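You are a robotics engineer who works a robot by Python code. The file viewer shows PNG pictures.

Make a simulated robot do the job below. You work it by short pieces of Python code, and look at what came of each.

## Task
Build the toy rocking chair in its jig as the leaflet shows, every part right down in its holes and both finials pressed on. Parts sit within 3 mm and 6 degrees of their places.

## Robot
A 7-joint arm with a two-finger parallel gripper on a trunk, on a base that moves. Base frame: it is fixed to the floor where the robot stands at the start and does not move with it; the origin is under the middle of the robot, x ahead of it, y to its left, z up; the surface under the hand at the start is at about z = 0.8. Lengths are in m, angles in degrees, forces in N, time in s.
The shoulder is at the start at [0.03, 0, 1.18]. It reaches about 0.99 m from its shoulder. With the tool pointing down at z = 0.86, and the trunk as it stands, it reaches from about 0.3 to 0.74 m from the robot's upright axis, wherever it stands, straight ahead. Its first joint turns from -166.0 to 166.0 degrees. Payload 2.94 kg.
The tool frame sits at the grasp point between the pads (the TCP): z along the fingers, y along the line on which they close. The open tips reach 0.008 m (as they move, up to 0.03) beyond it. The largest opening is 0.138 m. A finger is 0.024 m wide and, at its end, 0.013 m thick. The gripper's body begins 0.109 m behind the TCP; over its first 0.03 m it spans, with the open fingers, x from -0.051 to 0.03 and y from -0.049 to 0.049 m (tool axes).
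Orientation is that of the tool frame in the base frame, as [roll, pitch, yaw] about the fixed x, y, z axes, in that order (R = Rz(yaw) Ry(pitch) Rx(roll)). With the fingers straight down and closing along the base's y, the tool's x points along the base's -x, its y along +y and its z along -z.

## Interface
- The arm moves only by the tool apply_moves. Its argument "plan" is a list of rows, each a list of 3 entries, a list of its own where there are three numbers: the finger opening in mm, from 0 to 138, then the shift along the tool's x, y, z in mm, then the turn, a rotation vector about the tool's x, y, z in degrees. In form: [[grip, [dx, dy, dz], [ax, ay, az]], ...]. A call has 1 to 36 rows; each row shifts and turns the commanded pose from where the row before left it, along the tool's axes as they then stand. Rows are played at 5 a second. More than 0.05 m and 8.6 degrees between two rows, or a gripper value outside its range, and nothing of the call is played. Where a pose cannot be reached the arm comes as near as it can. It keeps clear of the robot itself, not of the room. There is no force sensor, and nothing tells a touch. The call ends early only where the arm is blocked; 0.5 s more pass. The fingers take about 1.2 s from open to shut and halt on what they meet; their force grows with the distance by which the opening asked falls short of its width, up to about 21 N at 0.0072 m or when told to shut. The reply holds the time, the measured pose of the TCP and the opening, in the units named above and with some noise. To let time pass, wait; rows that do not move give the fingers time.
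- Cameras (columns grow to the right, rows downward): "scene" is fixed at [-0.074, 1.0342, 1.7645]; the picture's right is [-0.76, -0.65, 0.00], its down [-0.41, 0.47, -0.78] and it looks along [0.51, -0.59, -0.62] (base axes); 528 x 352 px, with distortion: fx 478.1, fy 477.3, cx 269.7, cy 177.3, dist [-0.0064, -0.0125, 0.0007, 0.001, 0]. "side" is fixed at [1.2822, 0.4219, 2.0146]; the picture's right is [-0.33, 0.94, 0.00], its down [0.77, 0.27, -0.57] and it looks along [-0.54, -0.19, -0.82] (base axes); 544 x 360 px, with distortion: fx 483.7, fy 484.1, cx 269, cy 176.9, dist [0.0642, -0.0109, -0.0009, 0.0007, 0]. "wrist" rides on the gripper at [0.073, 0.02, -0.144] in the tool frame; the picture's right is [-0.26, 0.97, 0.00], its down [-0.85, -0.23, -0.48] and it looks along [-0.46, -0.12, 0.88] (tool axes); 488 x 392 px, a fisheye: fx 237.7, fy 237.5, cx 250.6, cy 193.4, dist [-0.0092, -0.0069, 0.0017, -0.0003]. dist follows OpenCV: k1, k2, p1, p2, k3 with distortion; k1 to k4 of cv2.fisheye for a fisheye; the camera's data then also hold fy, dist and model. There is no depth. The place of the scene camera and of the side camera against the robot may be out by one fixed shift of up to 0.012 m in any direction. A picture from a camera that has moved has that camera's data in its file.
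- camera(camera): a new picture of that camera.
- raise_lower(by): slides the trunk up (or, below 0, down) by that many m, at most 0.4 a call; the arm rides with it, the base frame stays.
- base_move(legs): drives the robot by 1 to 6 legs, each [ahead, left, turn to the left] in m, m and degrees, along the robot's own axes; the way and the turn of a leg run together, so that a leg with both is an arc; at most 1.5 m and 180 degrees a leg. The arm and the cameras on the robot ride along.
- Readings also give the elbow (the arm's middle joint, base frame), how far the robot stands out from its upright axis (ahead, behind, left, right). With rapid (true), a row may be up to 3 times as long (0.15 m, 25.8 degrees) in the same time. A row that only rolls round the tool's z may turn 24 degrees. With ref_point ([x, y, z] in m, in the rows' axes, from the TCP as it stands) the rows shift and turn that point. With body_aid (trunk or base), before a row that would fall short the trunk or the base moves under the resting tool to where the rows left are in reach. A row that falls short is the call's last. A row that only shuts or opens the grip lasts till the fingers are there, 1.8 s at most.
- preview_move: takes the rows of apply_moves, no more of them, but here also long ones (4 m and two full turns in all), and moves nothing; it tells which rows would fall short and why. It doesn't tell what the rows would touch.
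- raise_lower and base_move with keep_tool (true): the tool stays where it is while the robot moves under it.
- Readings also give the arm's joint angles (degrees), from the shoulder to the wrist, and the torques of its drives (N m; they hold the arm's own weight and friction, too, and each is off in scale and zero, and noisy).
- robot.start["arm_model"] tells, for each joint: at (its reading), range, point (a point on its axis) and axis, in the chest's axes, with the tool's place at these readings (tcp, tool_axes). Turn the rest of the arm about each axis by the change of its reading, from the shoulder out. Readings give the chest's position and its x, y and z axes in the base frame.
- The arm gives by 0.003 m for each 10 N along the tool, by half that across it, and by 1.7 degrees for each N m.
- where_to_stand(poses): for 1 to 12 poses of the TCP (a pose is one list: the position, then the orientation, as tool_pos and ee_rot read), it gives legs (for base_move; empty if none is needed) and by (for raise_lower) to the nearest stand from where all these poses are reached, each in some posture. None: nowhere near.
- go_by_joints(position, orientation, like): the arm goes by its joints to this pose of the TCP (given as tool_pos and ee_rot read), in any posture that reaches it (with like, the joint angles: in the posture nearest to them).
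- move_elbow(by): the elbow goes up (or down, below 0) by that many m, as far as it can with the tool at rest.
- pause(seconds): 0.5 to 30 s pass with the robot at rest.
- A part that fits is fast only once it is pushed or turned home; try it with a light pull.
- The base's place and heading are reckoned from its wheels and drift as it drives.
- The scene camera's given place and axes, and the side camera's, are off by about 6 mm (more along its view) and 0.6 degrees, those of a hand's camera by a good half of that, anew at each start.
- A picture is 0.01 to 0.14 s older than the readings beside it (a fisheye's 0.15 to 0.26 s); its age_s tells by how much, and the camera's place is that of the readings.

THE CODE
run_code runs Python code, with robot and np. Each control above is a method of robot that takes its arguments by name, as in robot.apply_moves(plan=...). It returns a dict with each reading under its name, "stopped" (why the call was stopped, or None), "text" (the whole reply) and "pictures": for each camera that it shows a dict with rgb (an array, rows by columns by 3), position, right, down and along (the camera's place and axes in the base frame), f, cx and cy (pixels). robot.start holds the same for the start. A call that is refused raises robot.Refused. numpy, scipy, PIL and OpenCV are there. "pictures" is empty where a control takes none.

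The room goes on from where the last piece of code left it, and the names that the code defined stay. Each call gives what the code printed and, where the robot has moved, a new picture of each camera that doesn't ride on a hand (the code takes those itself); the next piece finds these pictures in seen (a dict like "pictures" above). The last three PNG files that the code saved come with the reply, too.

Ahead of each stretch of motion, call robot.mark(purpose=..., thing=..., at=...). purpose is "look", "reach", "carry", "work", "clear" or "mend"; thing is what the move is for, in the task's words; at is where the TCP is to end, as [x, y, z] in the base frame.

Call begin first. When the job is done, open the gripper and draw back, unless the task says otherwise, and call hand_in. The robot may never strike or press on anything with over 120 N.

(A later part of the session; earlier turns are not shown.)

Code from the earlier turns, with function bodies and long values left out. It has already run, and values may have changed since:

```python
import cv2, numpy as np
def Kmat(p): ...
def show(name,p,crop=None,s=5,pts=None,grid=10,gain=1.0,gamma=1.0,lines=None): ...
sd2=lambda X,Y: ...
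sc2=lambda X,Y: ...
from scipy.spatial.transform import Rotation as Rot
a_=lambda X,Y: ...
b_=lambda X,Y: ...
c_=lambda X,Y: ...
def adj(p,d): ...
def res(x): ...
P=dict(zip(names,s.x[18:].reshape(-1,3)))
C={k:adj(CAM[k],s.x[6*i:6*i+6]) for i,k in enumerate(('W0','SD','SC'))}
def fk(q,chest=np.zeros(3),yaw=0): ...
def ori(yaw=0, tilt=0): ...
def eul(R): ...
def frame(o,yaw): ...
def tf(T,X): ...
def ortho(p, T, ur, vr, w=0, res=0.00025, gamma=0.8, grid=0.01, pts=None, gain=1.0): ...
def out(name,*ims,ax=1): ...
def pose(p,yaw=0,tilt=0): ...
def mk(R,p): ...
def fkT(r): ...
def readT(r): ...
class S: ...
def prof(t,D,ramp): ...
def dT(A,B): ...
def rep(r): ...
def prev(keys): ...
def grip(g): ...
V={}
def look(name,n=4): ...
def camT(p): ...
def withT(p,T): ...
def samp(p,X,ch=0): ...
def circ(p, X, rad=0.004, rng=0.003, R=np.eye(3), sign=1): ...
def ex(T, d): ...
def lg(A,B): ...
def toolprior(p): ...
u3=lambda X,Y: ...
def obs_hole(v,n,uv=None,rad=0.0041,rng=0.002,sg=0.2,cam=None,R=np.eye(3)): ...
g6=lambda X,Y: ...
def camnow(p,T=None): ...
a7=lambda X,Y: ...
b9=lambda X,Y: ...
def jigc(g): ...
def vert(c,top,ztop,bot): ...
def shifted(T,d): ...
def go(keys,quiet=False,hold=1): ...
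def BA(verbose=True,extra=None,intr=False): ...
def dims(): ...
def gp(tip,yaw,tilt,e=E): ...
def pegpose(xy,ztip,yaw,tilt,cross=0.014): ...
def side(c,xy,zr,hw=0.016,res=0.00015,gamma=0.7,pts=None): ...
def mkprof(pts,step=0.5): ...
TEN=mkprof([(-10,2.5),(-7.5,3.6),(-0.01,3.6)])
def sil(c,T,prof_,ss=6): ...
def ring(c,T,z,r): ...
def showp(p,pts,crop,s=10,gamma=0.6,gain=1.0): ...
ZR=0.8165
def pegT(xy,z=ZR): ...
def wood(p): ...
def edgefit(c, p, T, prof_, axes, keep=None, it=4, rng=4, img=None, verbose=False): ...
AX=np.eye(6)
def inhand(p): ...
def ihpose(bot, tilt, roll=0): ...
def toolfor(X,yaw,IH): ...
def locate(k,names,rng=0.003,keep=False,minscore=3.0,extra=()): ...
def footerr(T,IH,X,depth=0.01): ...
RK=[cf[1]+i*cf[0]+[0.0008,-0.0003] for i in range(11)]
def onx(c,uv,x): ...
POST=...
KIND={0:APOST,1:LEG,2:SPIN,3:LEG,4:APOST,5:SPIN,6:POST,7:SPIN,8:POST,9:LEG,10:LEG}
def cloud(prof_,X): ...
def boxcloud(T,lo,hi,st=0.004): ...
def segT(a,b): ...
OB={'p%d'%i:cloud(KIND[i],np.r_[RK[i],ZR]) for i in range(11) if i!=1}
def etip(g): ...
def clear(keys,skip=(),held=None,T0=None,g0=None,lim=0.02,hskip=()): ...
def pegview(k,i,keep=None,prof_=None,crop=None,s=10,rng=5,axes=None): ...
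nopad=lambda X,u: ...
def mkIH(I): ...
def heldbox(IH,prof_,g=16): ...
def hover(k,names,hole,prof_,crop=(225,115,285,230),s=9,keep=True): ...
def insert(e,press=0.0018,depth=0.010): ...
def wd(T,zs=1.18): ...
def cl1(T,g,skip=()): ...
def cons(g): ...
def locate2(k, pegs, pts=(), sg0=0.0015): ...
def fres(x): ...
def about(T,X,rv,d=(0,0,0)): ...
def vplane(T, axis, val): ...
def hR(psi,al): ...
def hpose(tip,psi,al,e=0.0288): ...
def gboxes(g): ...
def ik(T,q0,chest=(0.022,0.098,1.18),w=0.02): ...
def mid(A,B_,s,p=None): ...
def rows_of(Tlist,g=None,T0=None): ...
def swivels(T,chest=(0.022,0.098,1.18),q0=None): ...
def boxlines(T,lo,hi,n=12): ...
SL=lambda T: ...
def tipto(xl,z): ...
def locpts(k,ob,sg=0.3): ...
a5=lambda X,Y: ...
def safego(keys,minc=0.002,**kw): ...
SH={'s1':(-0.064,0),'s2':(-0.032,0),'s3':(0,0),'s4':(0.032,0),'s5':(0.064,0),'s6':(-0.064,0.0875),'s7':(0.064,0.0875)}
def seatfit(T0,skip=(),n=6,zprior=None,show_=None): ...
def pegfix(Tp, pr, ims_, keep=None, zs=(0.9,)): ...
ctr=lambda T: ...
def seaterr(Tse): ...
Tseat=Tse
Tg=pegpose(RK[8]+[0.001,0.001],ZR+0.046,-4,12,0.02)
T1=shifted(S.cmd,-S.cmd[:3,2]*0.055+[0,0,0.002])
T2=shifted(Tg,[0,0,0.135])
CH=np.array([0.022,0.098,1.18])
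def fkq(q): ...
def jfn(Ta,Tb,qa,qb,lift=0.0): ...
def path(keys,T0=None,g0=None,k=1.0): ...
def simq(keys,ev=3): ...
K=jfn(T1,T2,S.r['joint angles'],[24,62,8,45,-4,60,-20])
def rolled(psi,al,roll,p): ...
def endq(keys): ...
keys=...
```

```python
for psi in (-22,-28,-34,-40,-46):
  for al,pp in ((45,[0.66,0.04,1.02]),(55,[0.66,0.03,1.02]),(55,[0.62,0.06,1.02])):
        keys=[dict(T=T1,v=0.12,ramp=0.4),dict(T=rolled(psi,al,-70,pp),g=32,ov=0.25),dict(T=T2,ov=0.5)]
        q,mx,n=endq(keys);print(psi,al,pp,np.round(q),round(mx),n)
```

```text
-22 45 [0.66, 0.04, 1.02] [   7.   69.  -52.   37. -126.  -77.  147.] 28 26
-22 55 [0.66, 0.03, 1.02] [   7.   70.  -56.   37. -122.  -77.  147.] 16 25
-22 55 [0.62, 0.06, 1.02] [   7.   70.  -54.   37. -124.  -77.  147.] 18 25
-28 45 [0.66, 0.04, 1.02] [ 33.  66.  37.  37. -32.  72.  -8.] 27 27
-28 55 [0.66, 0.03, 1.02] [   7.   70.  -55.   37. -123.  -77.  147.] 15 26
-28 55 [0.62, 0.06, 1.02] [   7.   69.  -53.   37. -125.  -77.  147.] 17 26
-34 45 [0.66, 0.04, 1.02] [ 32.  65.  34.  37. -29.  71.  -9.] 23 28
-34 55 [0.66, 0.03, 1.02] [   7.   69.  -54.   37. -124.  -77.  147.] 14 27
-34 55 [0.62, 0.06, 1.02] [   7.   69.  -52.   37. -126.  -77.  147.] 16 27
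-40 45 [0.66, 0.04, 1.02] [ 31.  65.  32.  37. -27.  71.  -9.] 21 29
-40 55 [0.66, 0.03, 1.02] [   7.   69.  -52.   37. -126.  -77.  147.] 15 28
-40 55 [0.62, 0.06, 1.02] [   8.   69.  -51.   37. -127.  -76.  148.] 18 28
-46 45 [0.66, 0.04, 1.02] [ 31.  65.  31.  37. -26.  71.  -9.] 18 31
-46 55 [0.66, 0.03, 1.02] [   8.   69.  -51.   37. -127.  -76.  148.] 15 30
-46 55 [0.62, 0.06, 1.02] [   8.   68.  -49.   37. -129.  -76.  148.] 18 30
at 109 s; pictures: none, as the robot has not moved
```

```python
for psi,al in ((-38,25),(-38,35),(-32,35),(-44,35)):
    keys=[dict(T=T1,v=0.12,ramp=0.4),dict(T=rolled(psi,al,-70,[0.66,0.0,1.03]),g=32,ov=0.25),dict(T=T2,ov=0.5)]
    q,mx,n=endq(keys);print(psi,al,np.round(q),round(mx),n)
keys=[dict(T=T1,v=0.12,ramp=0.4),dict(T=rolled(-38,35,-70,[0.66,0.02,1.03]),g=32,ov=0.25),dict(T=shifted(T2,[0,0,0.01]),ov=0.5)]
b=clear(keys,lim=0.04);q=simq(keys,2)
```

```text
-38 25 [ 30.  64.  26.  37. -21.  70. -11.] 24 32
-38 35 [ 31.  65.  30.  37. -25.  71. -10.] 23 30
-32 35 [ 32.  65.  34.  37. -29.  71.  -9.] 30 29
-44 35 [ 30.  64.  26.  37. -22.  70. -11.] 20 31
30 rows; clear mm (row, box): {'rail': (36.3, 0, 4), 'rockR': (35.4, 0, 14), 'legFR': (24.4, 0, 13), 'legNR': (25.9, 0, 13), 'seat': (4.6, 0, 5), 'p8': (26.1, 28, 13)} every row is in reach
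0 [ -10.   73.  -11.   93.  -83. -100.  105.] [0.516 0.377 0.932]
2 [  -7.   73.  -13.   93.  -86. -103.  105.] [0.517 0.335 0.933]
4 [  -6.   70.  -16.   97.  -85. -101.  104.] [0.524 0.313 0.938]
6 [ -7.  60. -21. 109. -80. -92. 103.] [0.542 0.274 0.95 ]
8 [-11.  51. -26. 118. -74. -82. 103.] [0.56  0.235 0.962]
10 [-16.  43. -31. 125. -67. -69. 104.] [0.578 0.197 0.974]
12 [-23.  37. -36. 129. -58. -53. 103.] [0.596 0.158 0.986]
14 [-33.  34. -41. 129. -46. -37.  99.] [0.614 0.119 0.999]
16 [-45.  38. -51. 126. -32. -24.  96.] [0.632 0.08  1.011]
18 [-54.  48. -60. 120. -22. -11.  98.] [0.65  0.041 1.023]
20 [-47.  47. -57. 114. -27.  -4.  94.] [0.669 0.001 1.031]
22 [-11.  33. -22. 106. -39.   6.  72.] [ 0.689 -0.04   1.032]
24 [ 24.  37.  13.  91. -28.  24.  34.] [ 0.709 -0.082  1.033]
26 [ 33.  48.  25.  69. -23.  46.   8.] [ 0.729 -0.124  1.034]
28 [ 30.  63.  27.  39. -22.  69.  -9.] [ 0.745 -0.158  1.035]
29 [ 30.  64.  27.  36. -22.  72. -11.] [ 0.746 -0.16   1.035]
at 109 s; pictures: scene, side
```

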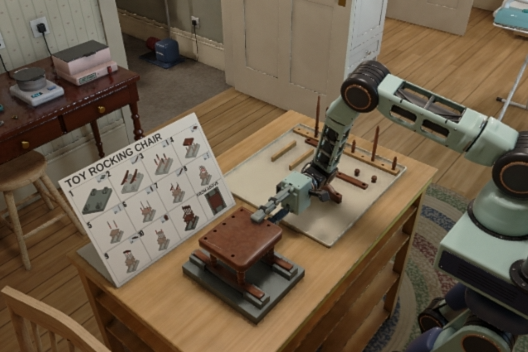

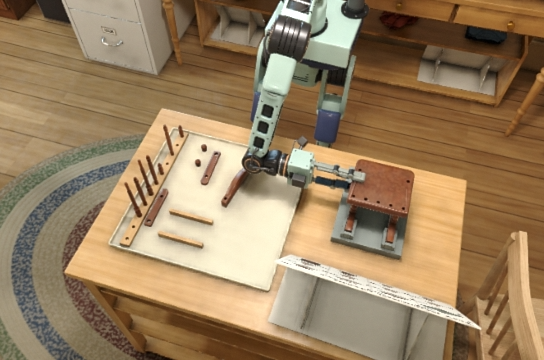

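```python
robot.mark(purpose='reach',thing='back post',at=list(Tg[:3,3]))
go(keys)
p=look('P1');T=locate('P1',['a2s','a2b','k9','rail2']);c=C['P1']
show('a.png',p,None,3,lines=[sil(c,pegT(RK[i]),KIND[i])[::6] for i in (5,6,7,8)],grid=20,gamma=0.8)
```

```text
t 115.6 stop None gap 0.0326 cmd [ 0.7458 -0.1603  1.0354] read-cmd [-1.34 -0.03  0.02  0.11  0.19  0.02] fk-cmd [-1.06  1.68 -0.38  0.12  0.12 -0.  ]
   q [28.3, 63.3, 21.9, 36.0, -17.0, 71.3, -12.2] tau [-0.65, -23.94, 1.64, -8.54, -0.15, -0.48, -0.08] chest [0.0222, 0.099, 1.1792]
  weak a2b 2.0360956
P1 T-cmd [-1.3  -0.63 -1.84  0.11  0.14 -0.03] T-prior [-0.04 -0.96 -2.15 -0.03  0.02 -0.02] res {'a2s': (0.0, 0.1), 'k9': (-0.1, -0.1)}
at 116 s; pictures: scene, side, a.png
```

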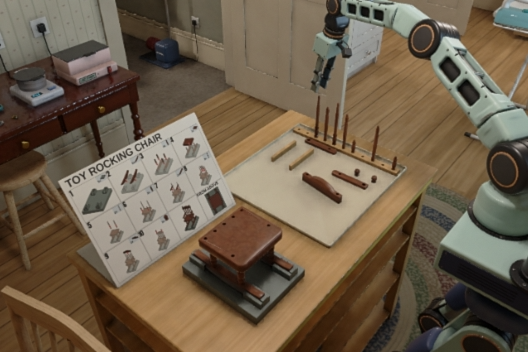

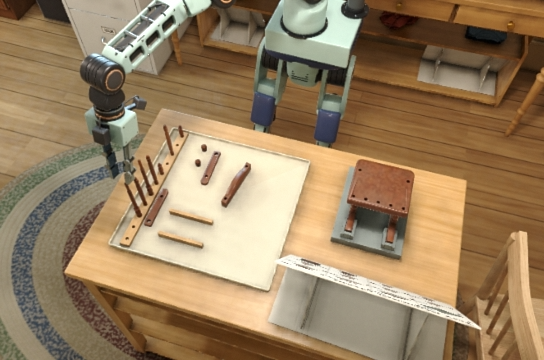

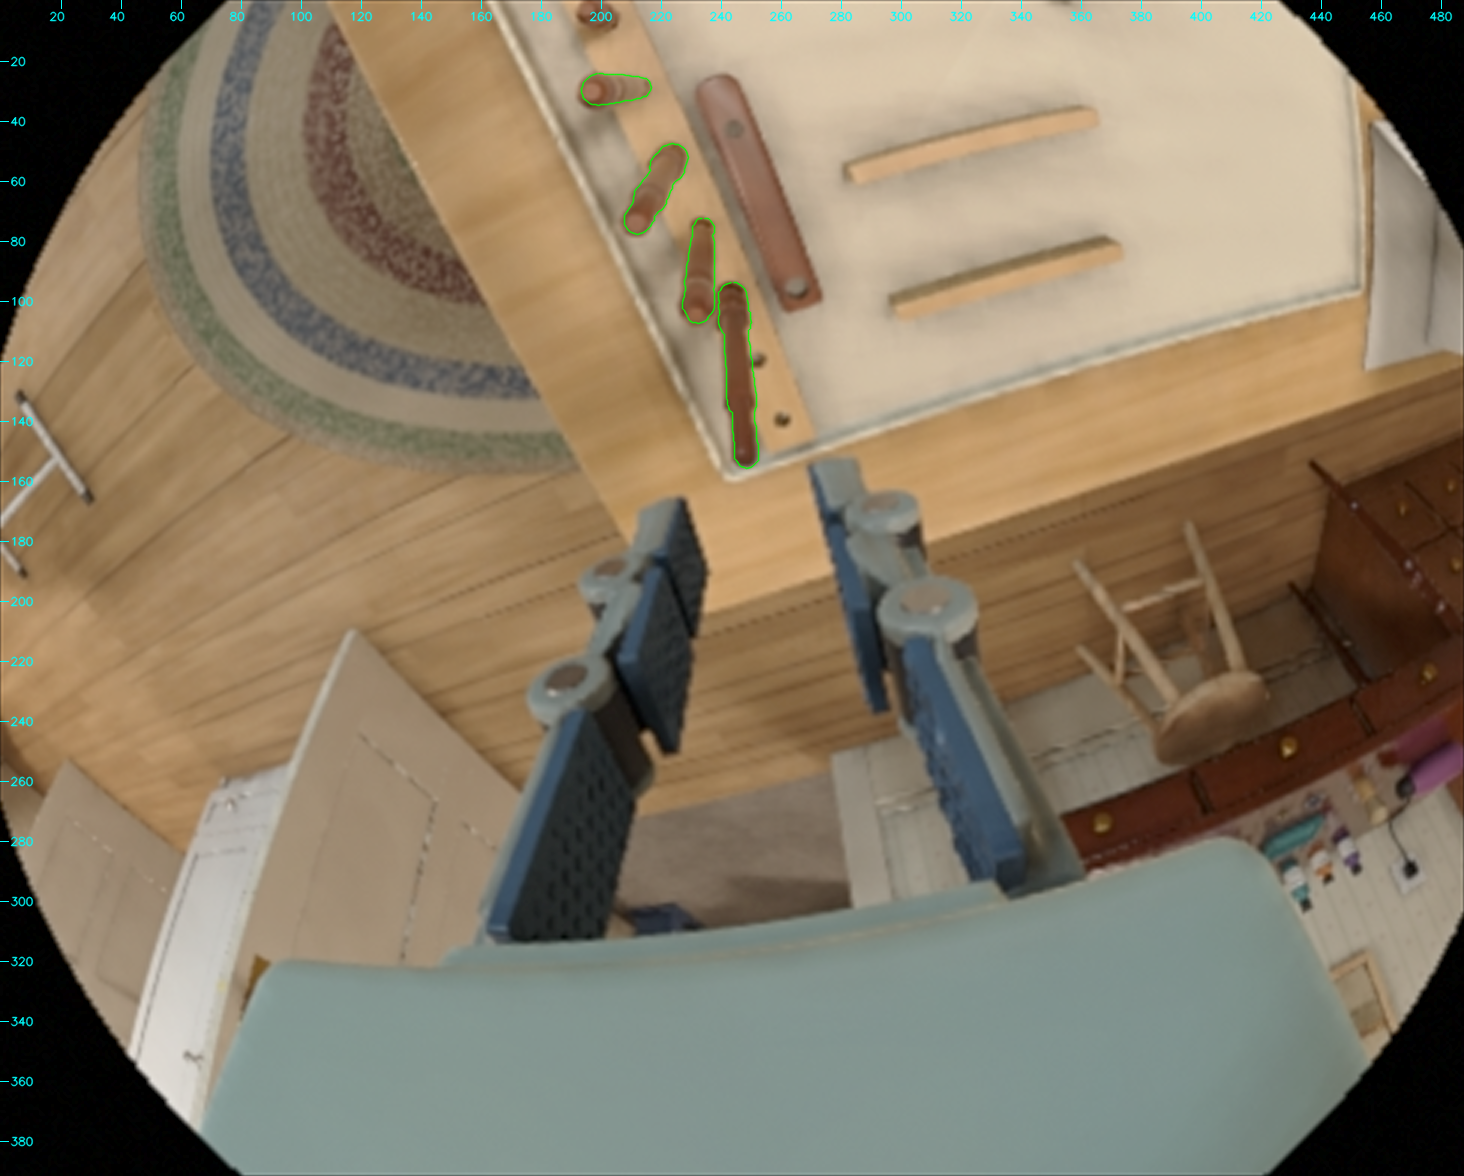

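```python
safego([dict(T=Tg,g=26,v=0.13)],lim=0.02)
I,im=pegview('P1a',8,keep=lambda X,u:(u[:,1]<300)&(u[:,0]>236),axes=AX[[0,1,3]],s=5,rng=5);print(I)
c=C['P1a'];out('a.png',im,show(None,V['P1a'],(170,60,340,330),4,gamma=0.7))
```

```text
9 rows; clear mm (row, box): {'p8': (7.1, 8, 13), 'p7': (12.3, 8, 16)} every row is in reach
t 118.2 stop None gap 0.0266 cmd [ 0.7458 -0.1603  0.8904] read-cmd [-2.04  1.07 -1.78  0.03  0.4  -0.  ] fk-cmd [-2.44  1.18 -1.33  0.18  0.43 -0.  ]
   q [28.6, 72.1, 19.5, 42.6, -17.4, 56.3, -11.8] tau [-0.46, -23.75, 2.11, -8.81, -0.06, -0.37, -0.1] chest [0.0222, 0.099, 1.1792]
  n 485 / 499 rms 0.27 grow px -0.15
peg-RK [0.6 1.5] foot in tool [11.3 -0.4 72.1]
[[-0.9773  0.0689 -0.2004  0.0113]
 [ 0.0698  0.9976  0.0027 -0.0004]
 [ 0.2001 -0.0114 -0.9797  0.0721]
 [ 0.      0.      0.      1.    ]]
at 118 s; pictures: scene, side, a.png
```

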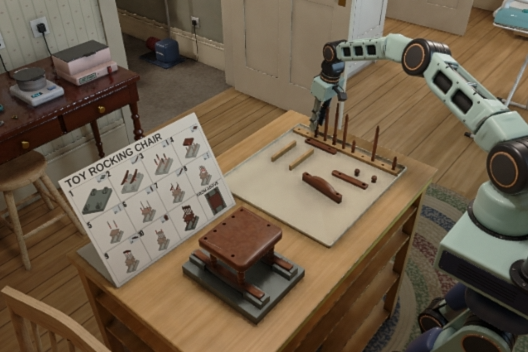

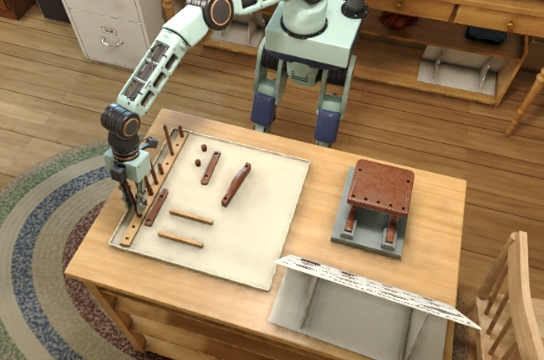

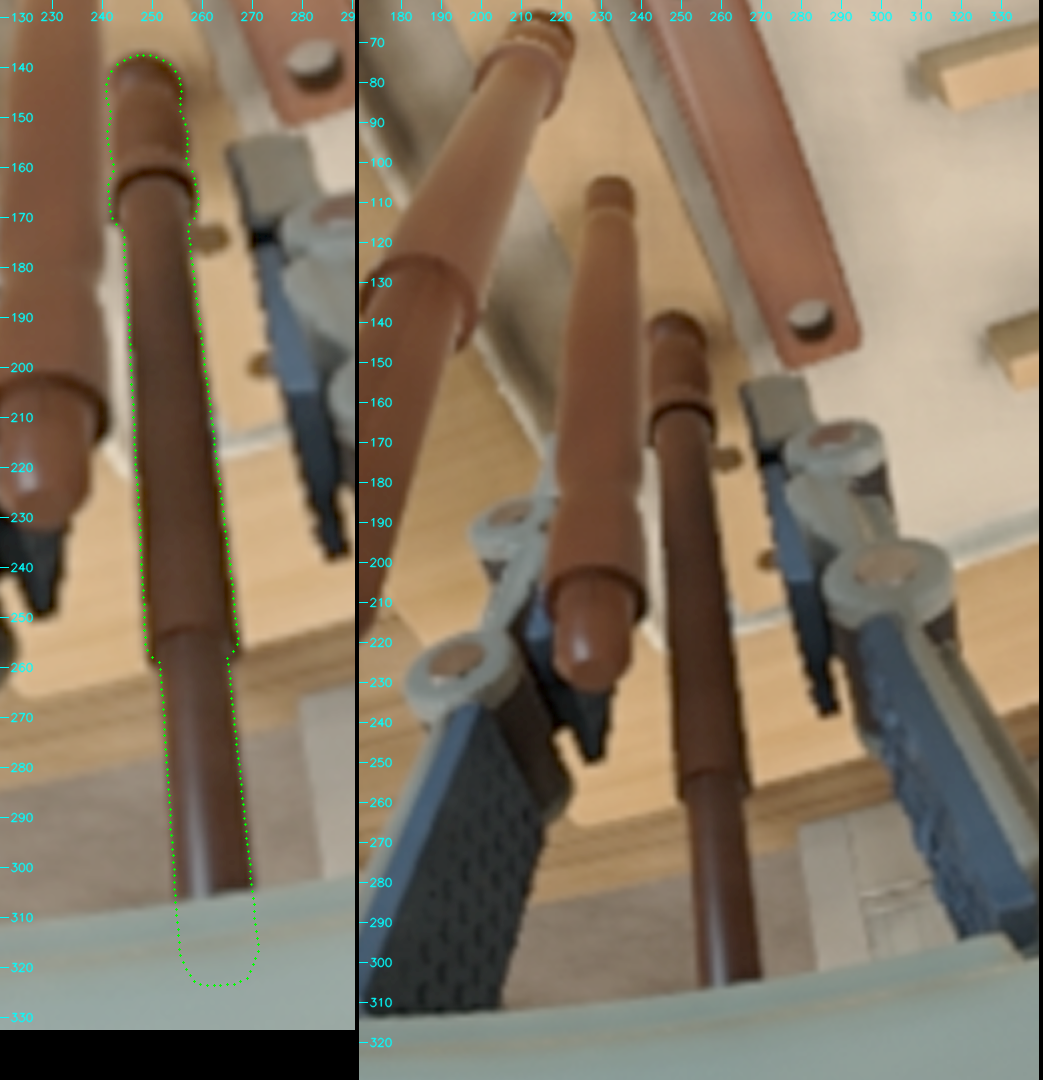

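```python
names=['ori','pose','gp','pegpose','hpose','shifted','about','mid','frame','tf','mk','ex','lg','dT','toolfor','ihpose','mkIH','wd','go','grip','prev','clear','safego','heldbox','insert','simq','ik','rows_of','cloud','boxcloud','segT','grab','look','camnow','inhand','toolprior','proj','onz','tri','circ','blob','locate','locate2','locpts','hover','footerr','pegview','edgefit','sil','ring','pegfix','seatfit','BA','show','showp','ortho','side','vplane','out','U','u3']
robot.mark(purpose='reach',thing='back post',at=[float(x) for x in S.cmd[:3,3]])
grip(0)
p=look('P1b');c=camnow(p)
ims=[show(None,p,None,2,gamma=0.7), showp(p,[sil(inhand(p),I,POST)[::8]],(190,60,330,260),4)]
out('a.png',*ims)
print(prof if False else '')
```

```text
t 119.0 stop None gap 0.0105 cmd [ 0.7458 -0.1603  0.8904] read-cmd [-2.04  1.07 -1.88  0.03  0.4  -0.  ] fk-cmd [-1.99  1.05 -1.24  0.15  0.33 -0.01]
   q [28.6, 72.1, 19.5, 42.6, -17.4, 56.2, -11.8] tau [-0.29, -24.08, 2.11, -8.81, -0.03, -0.42, -0.11] chest [0.0222, 0.099, 1.1792]
at 119 s; pictures: scene, side, a.png
```

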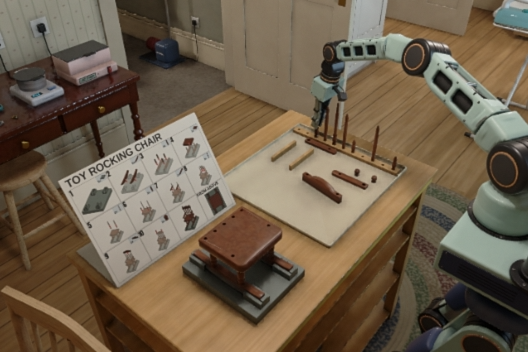

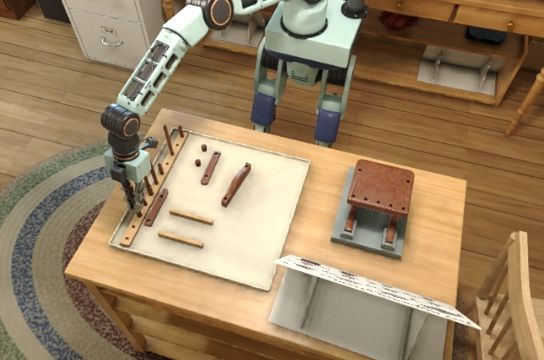

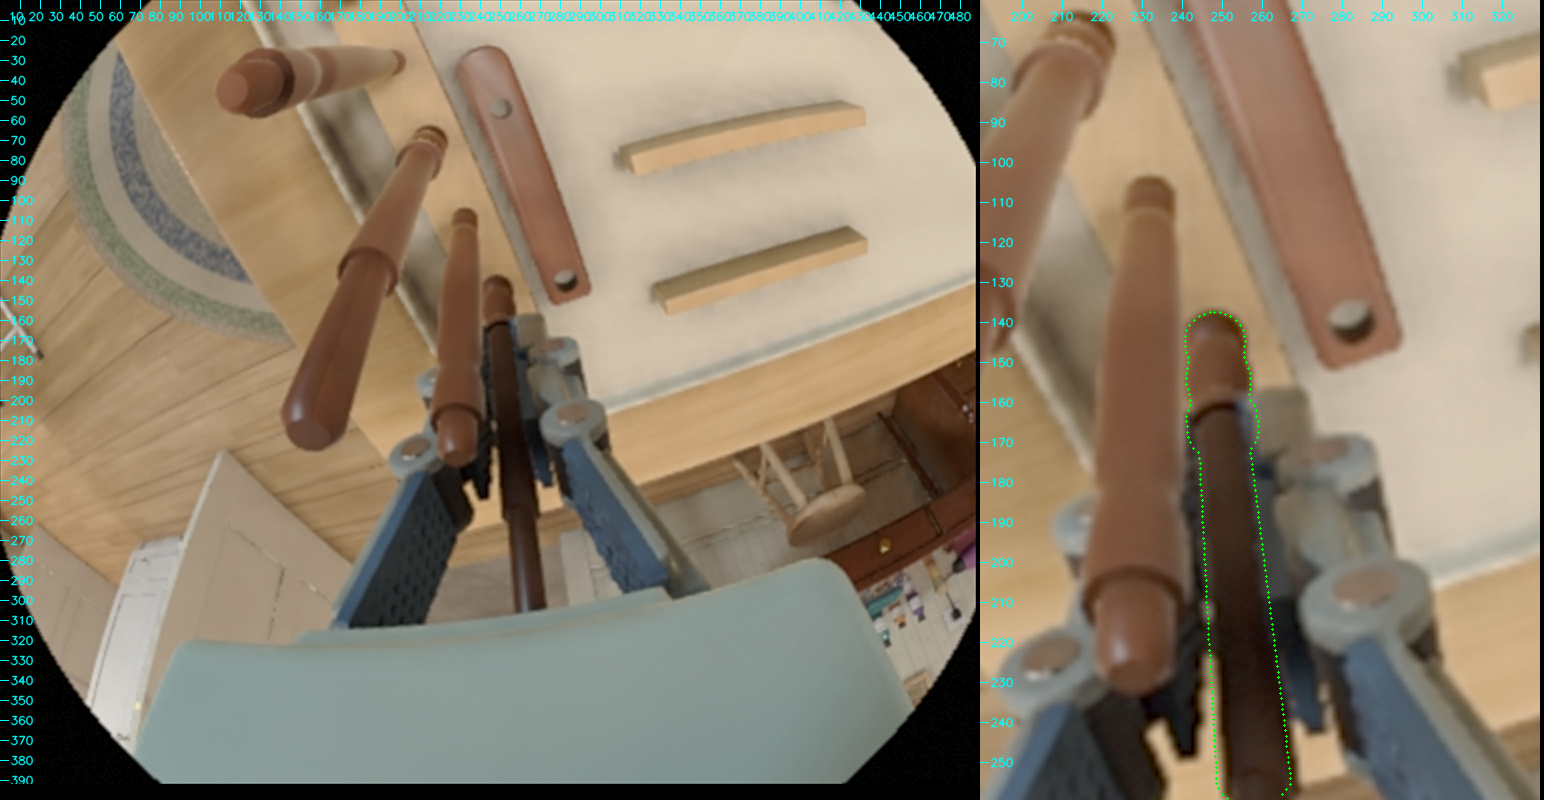

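```python
p=V['P1b'];ch=inhand(p)
kp=lambda X,cs:(X[:,2]<0.032)|(X[:,2]>0.105)
I2,pt=edgefit(ch,p,I,POST,[np.r_[I[:3,0],0,0,0],np.r_[I[:3,1],0,0,0]],keep=lambda X,cs:(X[:,2]<0.03),rng=2,verbose=True)
print(np.round(I[:3,3]*1000,1),np.round(I2[:3,3]*1000,1))
IH=mkIH(I);print(np.round(IH,4))
out('a.png',showp(p,[sil(ch,IH,POST)[::8]],(225,125,290,320),6,gamma=0.5))
for i,n in enumerate(['s1','s2','s3','s4','s5','s6','s7']):
    P['c%d'%(i+1)]=tf(Tseat,[*SH[n],0]);print(n,np.round(P['c%d'%(i+1)],4))
for yaw in (2,15,30,40):
  T=toolfor(P['c5']+[0,0,0.02],yaw,IH);print(yaw,np.round(T[:3,3],4),wd(T),np.round(ik(T,S.r['joint angles'])))
```

```text
n 77 / 77 rms 0.25 grow px -0.03
[11.3 -0.4 72.1] [11.3 -0.4 72.1]
[[-0.9797  0.     -0.2004  0.0113]
 [ 0.      1.      0.     -0.0003]
 [ 0.2004  0.     -0.9797  0.0721]
 [ 0.      0.      0.      1.    ]]
s1 [0.5705 0.397  0.9476]
s2 [0.5692 0.429  0.9476]
s3 [0.568  0.461  0.9477]
s4 [0.5667 0.493  0.9477]
s5 [0.5655 0.5249 0.9478]
s6 [0.483  0.3936 0.9472]
s7 [0.4781 0.5215 0.9473]
2 [0.5621 0.5251 1.0406] 0.6358478380990039 [-33.  48.  19.  65. -25.  62.  53.]
15 [0.5622 0.5244 1.0406] 0.6286065286281167 [-29.  47.  23.  67. -26.  60.  41.]
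30 [0.5624 0.5235 1.0406] 0.6237475947968046 [-25.  47.  27.  69. -26.  58.  25.]
40 [0.5627 0.523  1.0406] 0.6227952477939734 [-23.  47.  30.  69. -27.  58.  15.]
at 119 s; pictures: a.png
```

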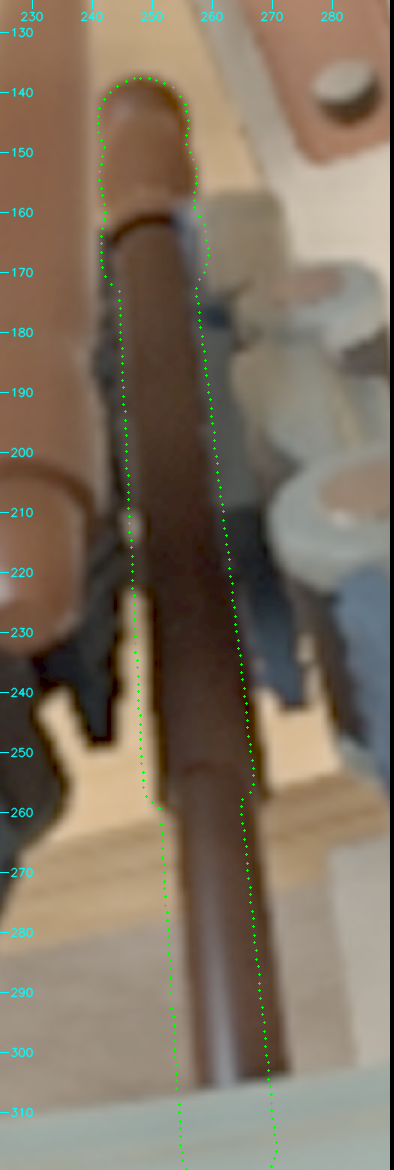

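```python
OB.pop('p8',None)
Th=toolfor(P['c5']+[0,0,0.022],4,IH)
T1=shifted(S.cmd,[0,0,0.03])
Tm=mid(T1,Th,0.5);Tm[:3,3]=[0.665,0.13,1.07]
keys=[dict(T=T1,v=0.06,ramp=0.3),dict(T=shifted(T1,[0,0,0.145]),v=0.2,ov=0.3),dict(T=shifted(Th,[0,0,0.025]),v=0.24,ov=1.1,ramp=0.7),dict(T=Th,v=0.06,ov=0.5)]
hb=heldbox(IH,POST,10.5)
b=clear(keys,held=hb)
rows,Ts=path(keys);print(np.round([T[:3,3] for T in Ts],3))
```

```text
29 rows; clear mm (row, box): {'p7': (7.8, 0, 16), 'table': (2.8, 0, 21), 'arm2': (12.9, 0, 21), 'seat': (10.6, 28, 21)} every row is in reach
[[ 0.746 -0.16   0.893]
 [ 0.746 -0.16   0.902]
 [ 0.746 -0.16   0.912]
 [ 0.746 -0.16   0.922]
 [ 0.746 -0.16   0.942]
 [ 0.744 -0.153  0.973]
 [ 0.738 -0.132  1.005]
 [ 0.729 -0.097  1.037]
 [ 0.719 -0.06   1.06 ]
 [ 0.709 -0.023  1.066]
 [ 0.699  0.015  1.066]
 [ 0.689  0.052  1.066]
 [ 0.679  0.09   1.066]
 [ 0.669  0.127  1.066]
 [ 0.659  0.165  1.066]
 [ 0.649  0.202  1.067]
 [ 0.639  0.239  1.067]
 [ 0.629  0.277  1.067]
 [ 0.619  0.314  1.067]
 [ 0.609  0.352  1.067]
 [ 0.599  0.389  1.067]
 [ 0.589  0.426  1.067]
 [ 0.579  0.464  1.067]
 [ 0.569  0.498  1.068]
 [ 0.564  0.519  1.066]
 [ 0.562  0.525  1.059]
 [ 0.562  0.525  1.05 ]
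 [ 0.562  0.525  1.044]
 [ 0.562  0.525  1.043]]
at 119 s; pictures: scene, side
```

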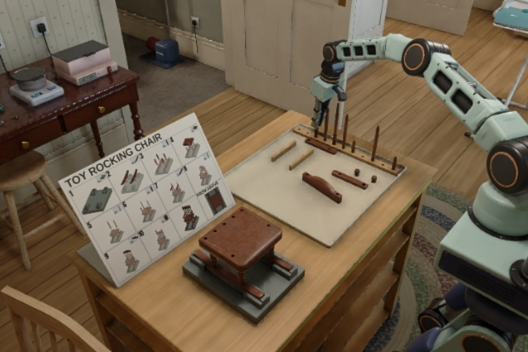

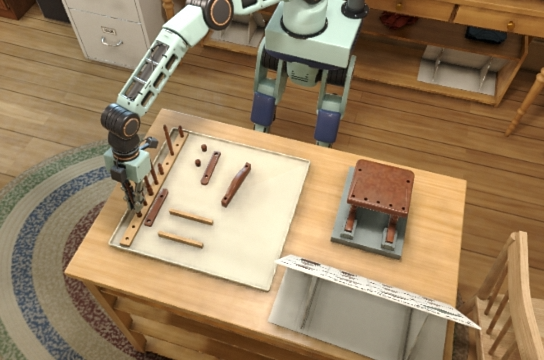

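```python
robot.mark(purpose='carry',thing='back post',at=[float(x) for x in toolfor(P['c5'],4,IH)[:3,3]])
go(keys)
p=look('B1');c=camnow(p)
ch=inhand(p)
out('a.png',showp(p,[ring(c,frame(P['c%d'%i],0),0,0.0041)[::3] for i in range(1,8)]+[sil(ch,IH,np.r_[TEN,POST])[::12]],(90,0,330,320),4,gamma=0.7))
```

```text
t 125.1 stop None gap 0.0105 cmd [0.5621 0.525  1.0426] read-cmd [ 0.4   0.09  1.97  0.3  -0.02  0.26] fk-cmd [-0.32  0.89  1.53  0.23 -0.02  0.15]
   q [-31.4, 47.4, 21.5, 65.4, -26.2, 62.4, 51.8] tau [-0.45, -20.85, 2.09, -8.73, -0.37, -0.37, -0.08] chest [0.0222, 0.099, 1.1789]
at 125 s; pictures: scene, side, a.png
```

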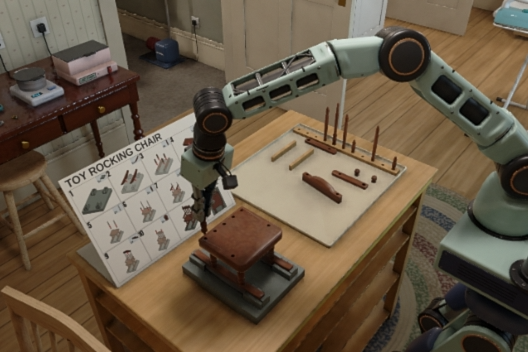

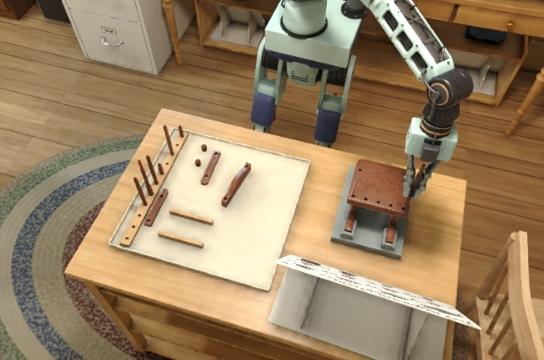

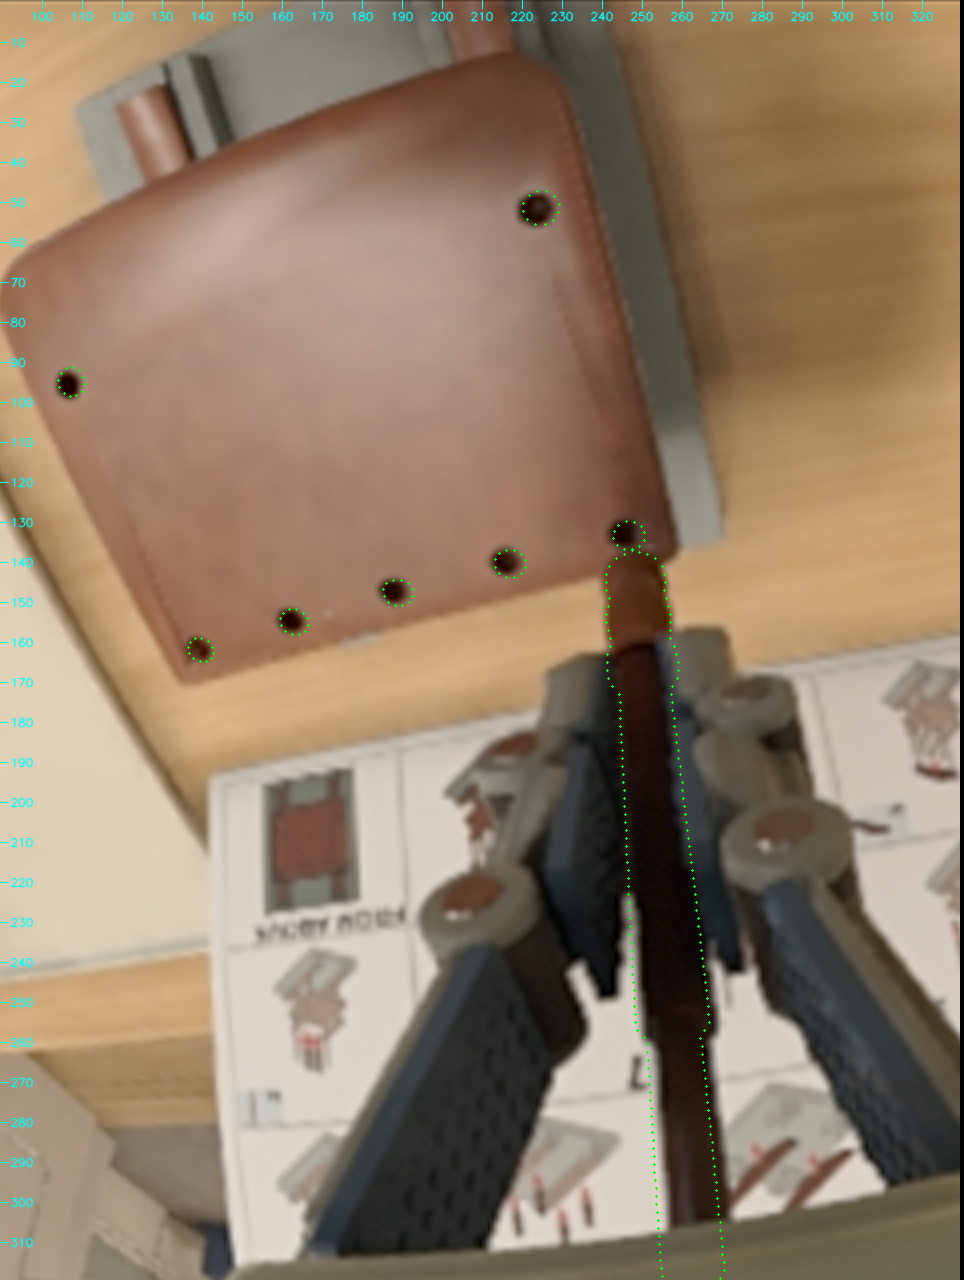

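```python
CN=['c%d'%i for i in range(1,8)]
T=locate('B1',CN,keep=False)
p=V['B1'];ch=inhand(p)
PF=np.r_[TEN,POST]
I3,pt=edgefit(ch,p,IH,POST,[np.r_[IH[:3,1],0,0,0],np.r_[0,0,0,IH[:3,0]]],keep=lambda X,cs:((X[:,2]<0.03)&(cs[:,1]>143))|((X[:,2]>0.108)&(cs[:,1]<300)),rng=4,verbose=True)
print(np.round(I3,4))
e=footerr(T,IH,P['c5']);e=footerr(T,I3,P['c5'])
out('a.png',showp(p,[sil(ch,I3,PF)[::8],ring(C['B1'],frame(P['c5'],0),0,0.0041)],(225,120,290,320),6,gamma=0.5),showp(p,[sil(ch,I3,PF)[::8],ring(C['B1'],frame(P['c5'],0),0,0.0041)[::3]],(230,120,270,170),20,gamma=0.5))
```

```text
B1 T-cmd [-0.41  1.52  4.06  0.37 -0.2   0.11] T-prior [-0.24  1.35  1.76  0.12 -0.14 -0.07] res {'c1': (-0.1, 0.0), 'c2': (0.1, 0.1), 'c3': (0.0, 0.1), 'c4': (-0.1, 0.1), 'c5': (0.0, 0.1), 'c6': (0.2, -0.5), 'c7': (-0.2, -0.2)}
  n 256 / 256 rms 0.29 grow px -0.37
[[-0.9797  0.0023 -0.2004  0.0113]
 [-0.      0.9999  0.0117 -0.0007]
 [ 0.2004  0.0114 -0.9796  0.0721]
 [ 0.      0.      0.      1.    ]]
  tip-hole mm [-0.13  2.07 16.08] lean [-0.2  -0.37]
  tip-hole mm [-0.09  1.53 16.07] lean [-0.25  0.3 ]
at 125 s; pictures: a.png
```

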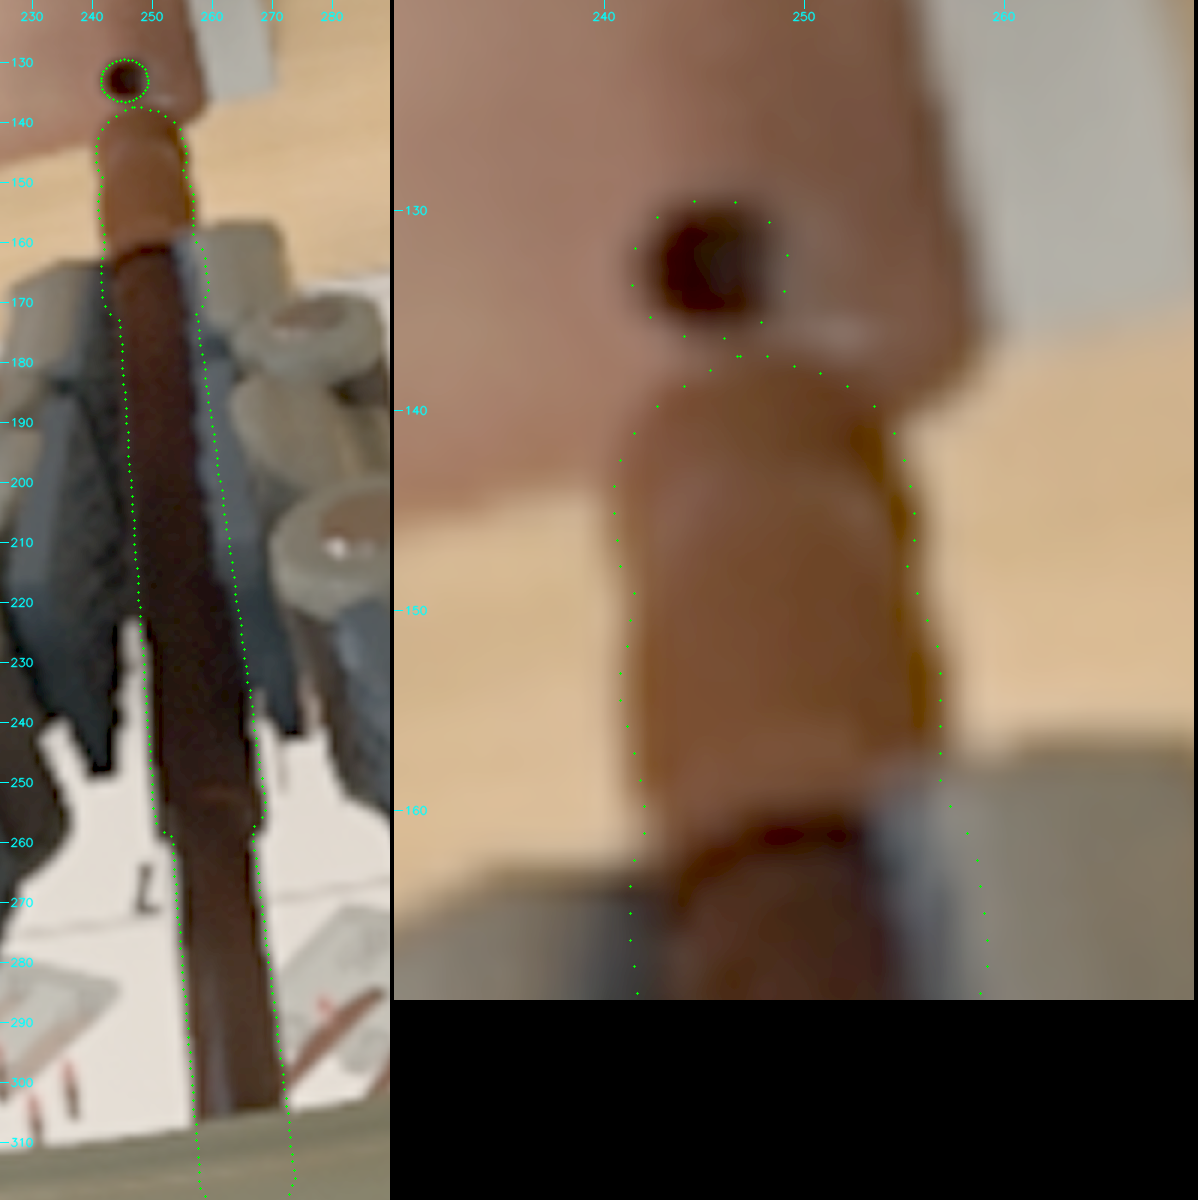

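```python
IH=I3.copy()
go([dict(T=shifted(S.cmd,[0.0001,-0.0016,-0.013]),v=0.03,ramp=0.3)])
e,im=hover('B2',['c1','c2','c3','c4','c6','c7'],'c5',POST,crop=(225,115,275,175),s=14,keep=False);out('a.png',im)
```

```text
t 126.2 stop None gap 0.0105 cmd [0.5622 0.5234 1.0296] read-cmd [-0.3  -0.61  2.17  0.21 -0.13  0.14] fk-cmd [-0.21  1.12  1.85  0.18 -0.11  0.18]
   q [-31.4, 47.9, 21.1, 66.6, -26.5, 60.7, 52.2] tau [-0.4, -20.74, 2.11, -8.6, -0.37, -0.39, -0.12] chest [0.0222, 0.099, 1.1789]
B2 T-cmd [-0.36  1.29  4.12  0.35 -0.26  0.12] T-prior [-0.28  0.72  1.88  0.14 -0.11 -0.04] res {'c1': (0.0, -0.1), 'c2': (0.0, 0.1), 'c3': (0.0, 0.2), 'c4': (0.1, 0.3), 'c6': (0.1, -0.4), 'c7': (-0.3, -0.1)}
  tip-hole mm [ 0.15 -0.33  3.14] lean [-0.31  0.32]
at 126 s; pictures: scene, side, a.png
```

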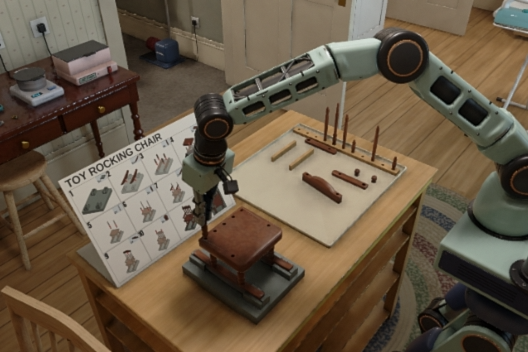

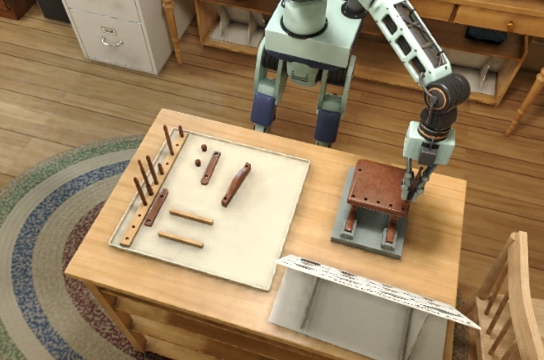

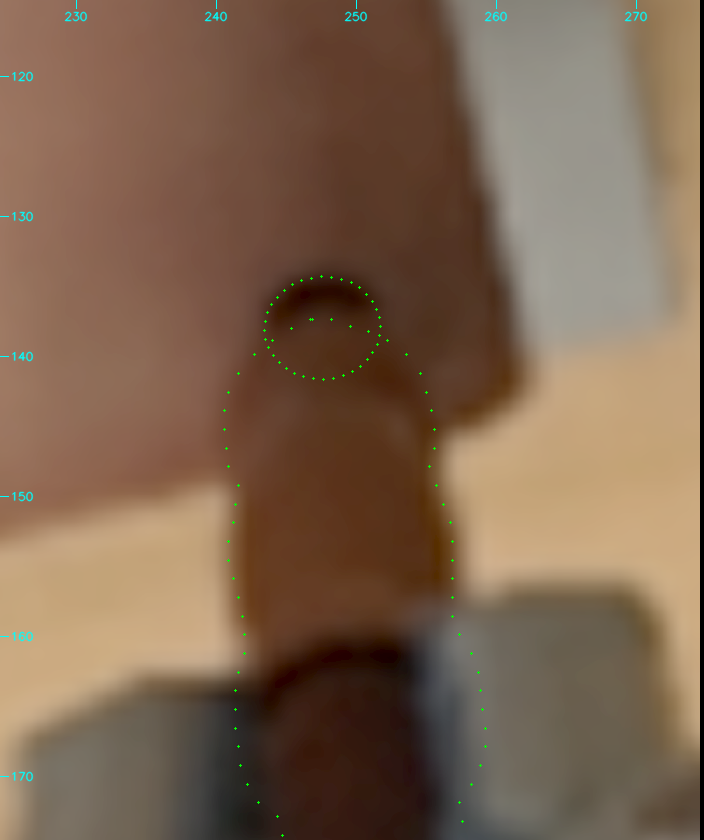

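```python
go([dict(T=shifted(S.cmd,[-0.0001,0.0002,-0.0068]),v=0.025,ramp=0.3)])
e,im=hover('B3',['c1','c2','c3','c4','c6','c7'],'c5',POST,crop=(225,115,275,175),s=14,keep=False);out('a.png',im)
```

```text
t 127.2 stop None gap 0.0105 cmd [0.5621 0.5236 1.0228] read-cmd [-1.    0.59 -0.13  0.2  -0.03  0.14] fk-cmd [-0.41  1.4   1.07  0.28 -0.02  0.21]
   q [-30.4, 48.7, 22.9, 67.1, -28.3, 60.1, 53.3] tau [-0.2, -21.17, 2.26, -8.54, -0.41, -0.24, -0.12] chest [0.0222, 0.099, 1.1797]
B3 T-cmd [-0.14  0.86  3.78  0.35 -0.26  0.17] T-prior [ 0.34  0.51  2.86  0.12 -0.18 -0.  ] res {'c1': (0.0, 0.0), 'c2': (0.2, 0.1), 'c3': (-0.0, 0.1), 'c4': (-0.1, 0.2), 'c6': (0.1, -0.7), 'c7': (-0.2, -0.2)}
  tip-hole mm [ 0.26 -0.56 -4.01] lean [-0.3   0.32]
at 127 s; pictures: scene, side, a.png
```

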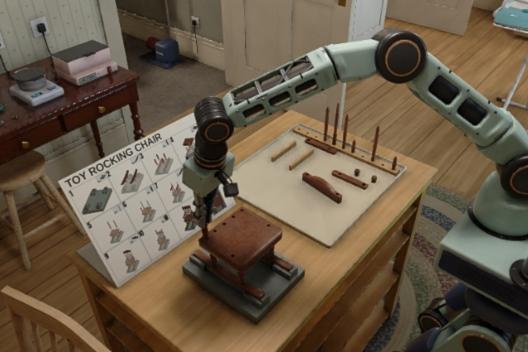

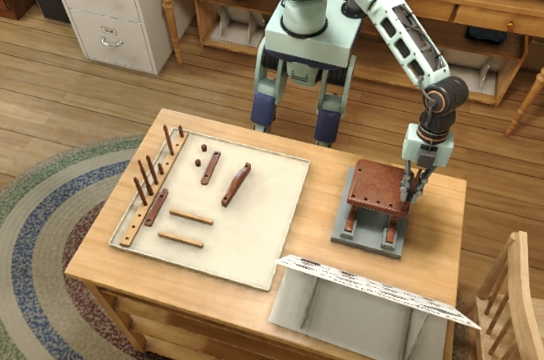

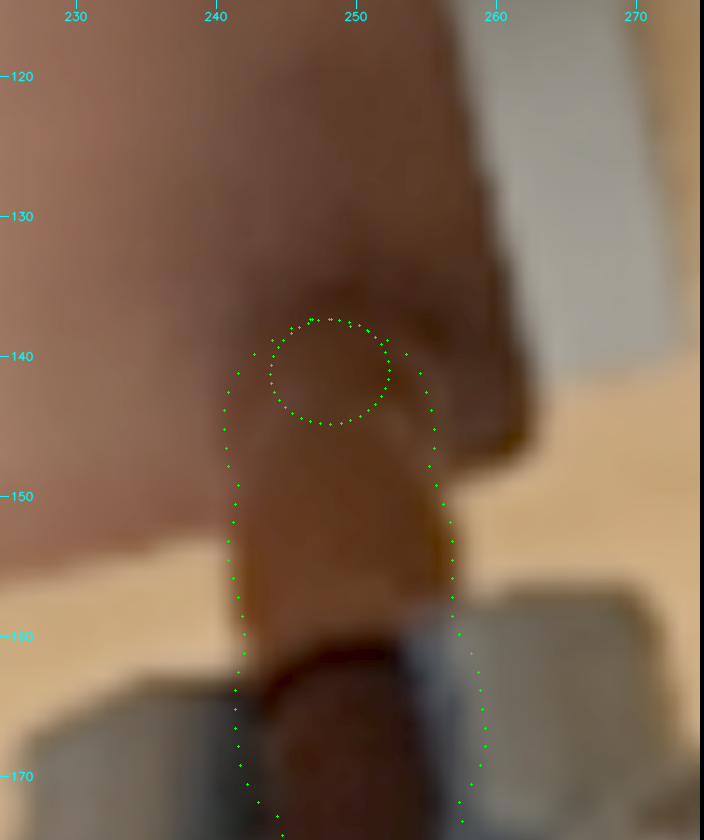

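```python
go([dict(T=shifted(S.cmd,[-0.0001,0.0003,-0.0078]),v=0.02,ramp=0.3)])
e,im=hover('B4',['c1','c2','c3','c4','c6','c7'],'c5',POST,crop=(225,115,275,175),s=14,keep=False);out('a.png',im)
```

```text
t 128.2 stop None gap 0.0105 cmd [0.562  0.5239 1.015 ] read-cmd [-1.1   1.09  3.07  0.21 -0.13  0.14] fk-cmd [-1.14  1.54  3.29  0.3  -0.2   0.22]
   q [-30.6, 48.9, 22.6, 67.7, -28.5, 59.2, 53.7] tau [-0.55, -19.62, 2.51, -7.34, -0.22, -0.2, -0.05] chest [0.022, 0.0989, 1.1797]
B4 T-cmd [-1.15  0.78  4.76  0.43 -0.33  0.11] T-prior [-0.46 -0.62  1.05  0.14 -0.11 -0.06] res {'c1': (0.1, -0.1), 'c2': (0.0, 0.1), 'c3': (-0.0, 0.2), 'c4': (0.1, 0.2), 'c6': (0.1, -0.5), 'c7': (-0.2, -0.1)}
  tip-hole mm [ -0.74  -0.23 -10.82] lean [-0.38  0.24]
at 128 s; pictures: scene, side, a.png
```

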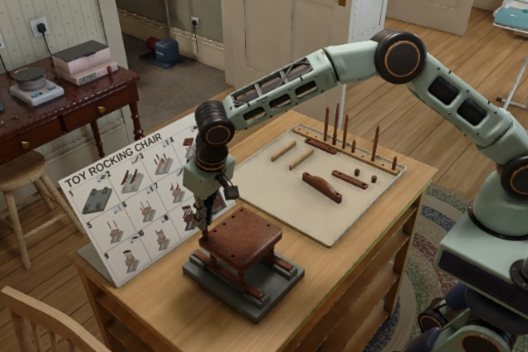

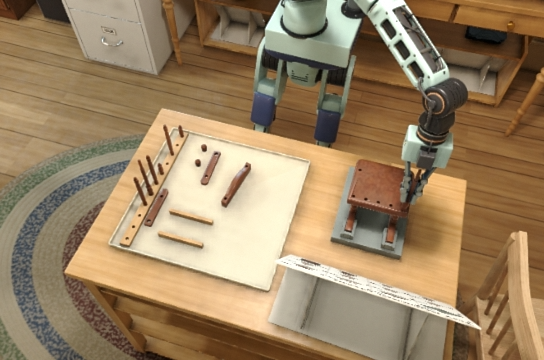

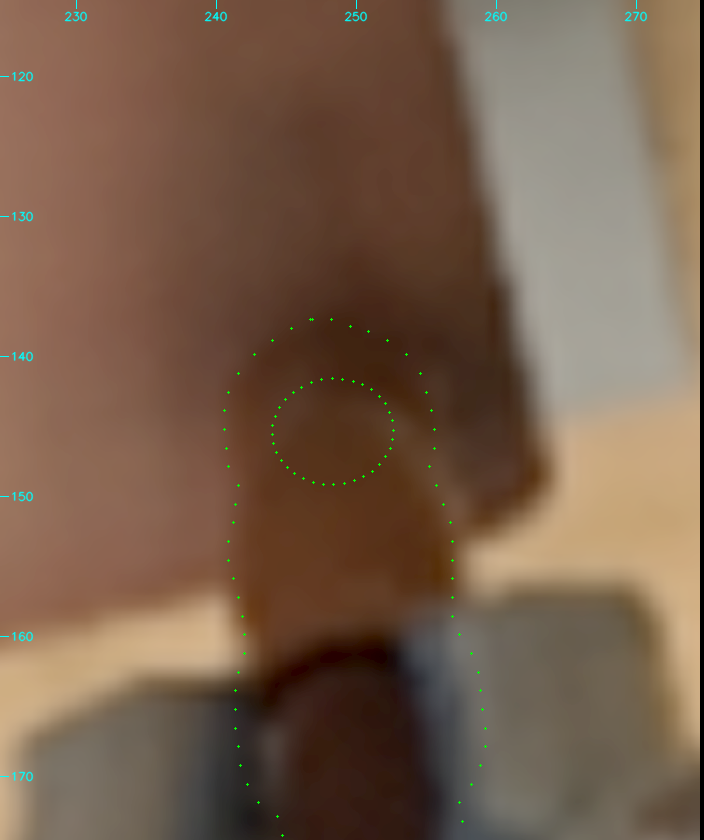

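```python
OB['postL']=cloud(POST,P['c5'])
Tg=pegpose(RK[6]+[.001,.001],ZR+0.046,-2,12,0.02)
Tr=shifted(S.cmd,[-0.0008,0,0.0015])
Tb=shifted(Tr,[-0.055,-0.004,0.015])
Tu=shifted(Tg,[0,0,0.14])
k0=[dict(T=Tr,g=28,D=0.3,ramp=0.3)]
keys=k0+[dict(T=Tb,v=0.12,ramp=0.4),dict(T=Tu,v=0.24,ov=0.35,ramp=0.6),dict(T=Tg,v=0.14,ov=0.25,ramp=0.6)]
b=clear(keys)
rows,Ts=path(keys);print(np.round([T[:3,3] for T in Ts],3))
```

```text
31 rows; clear mm (row, box): {'postL': (0.0, 0, 5), 'p6': (8.0, 30, 13), 'p7': (19.2, 29, 5), 'p5': (14.0, 29, 13)} every row is in reach
[[ 0.562  0.524  1.015]
 [ 0.561  0.524  1.016]
 [ 0.561  0.524  1.017]
 [ 0.558  0.524  1.017]
 [ 0.542  0.522  1.022]
 [ 0.52   0.521  1.028]
 [ 0.509  0.514  1.031]
 [ 0.514  0.488  1.031]
 [ 0.524  0.446  1.031]
 [ 0.535  0.401  1.031]
 [ 0.546  0.356  1.031]
 [ 0.556  0.31   1.031]
 [ 0.567  0.265  1.031]
 [ 0.578  0.22   1.031]
 [ 0.589  0.175  1.031]
 [ 0.6    0.13   1.031]
 [ 0.611  0.084  1.031]
 [ 0.621  0.039  1.031]
 [ 0.632 -0.006  1.031]
 [ 0.643 -0.051  1.031]
 [ 0.654 -0.096  1.03 ]
 [ 0.664 -0.137  1.03 ]
 [ 0.669 -0.159  1.03 ]
 [ 0.67  -0.163  1.026]
 [ 0.67  -0.163  1.01 ]
 [ 0.67  -0.163  0.984]
 [ 0.67  -0.163  0.957]
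 [ 0.67  -0.163  0.93 ]
 [ 0.67  -0.163  0.905]
 [ 0.67  -0.163  0.893]
 [ 0.67  -0.163  0.89 ]]
at 128 s; pictures: scene, side
```

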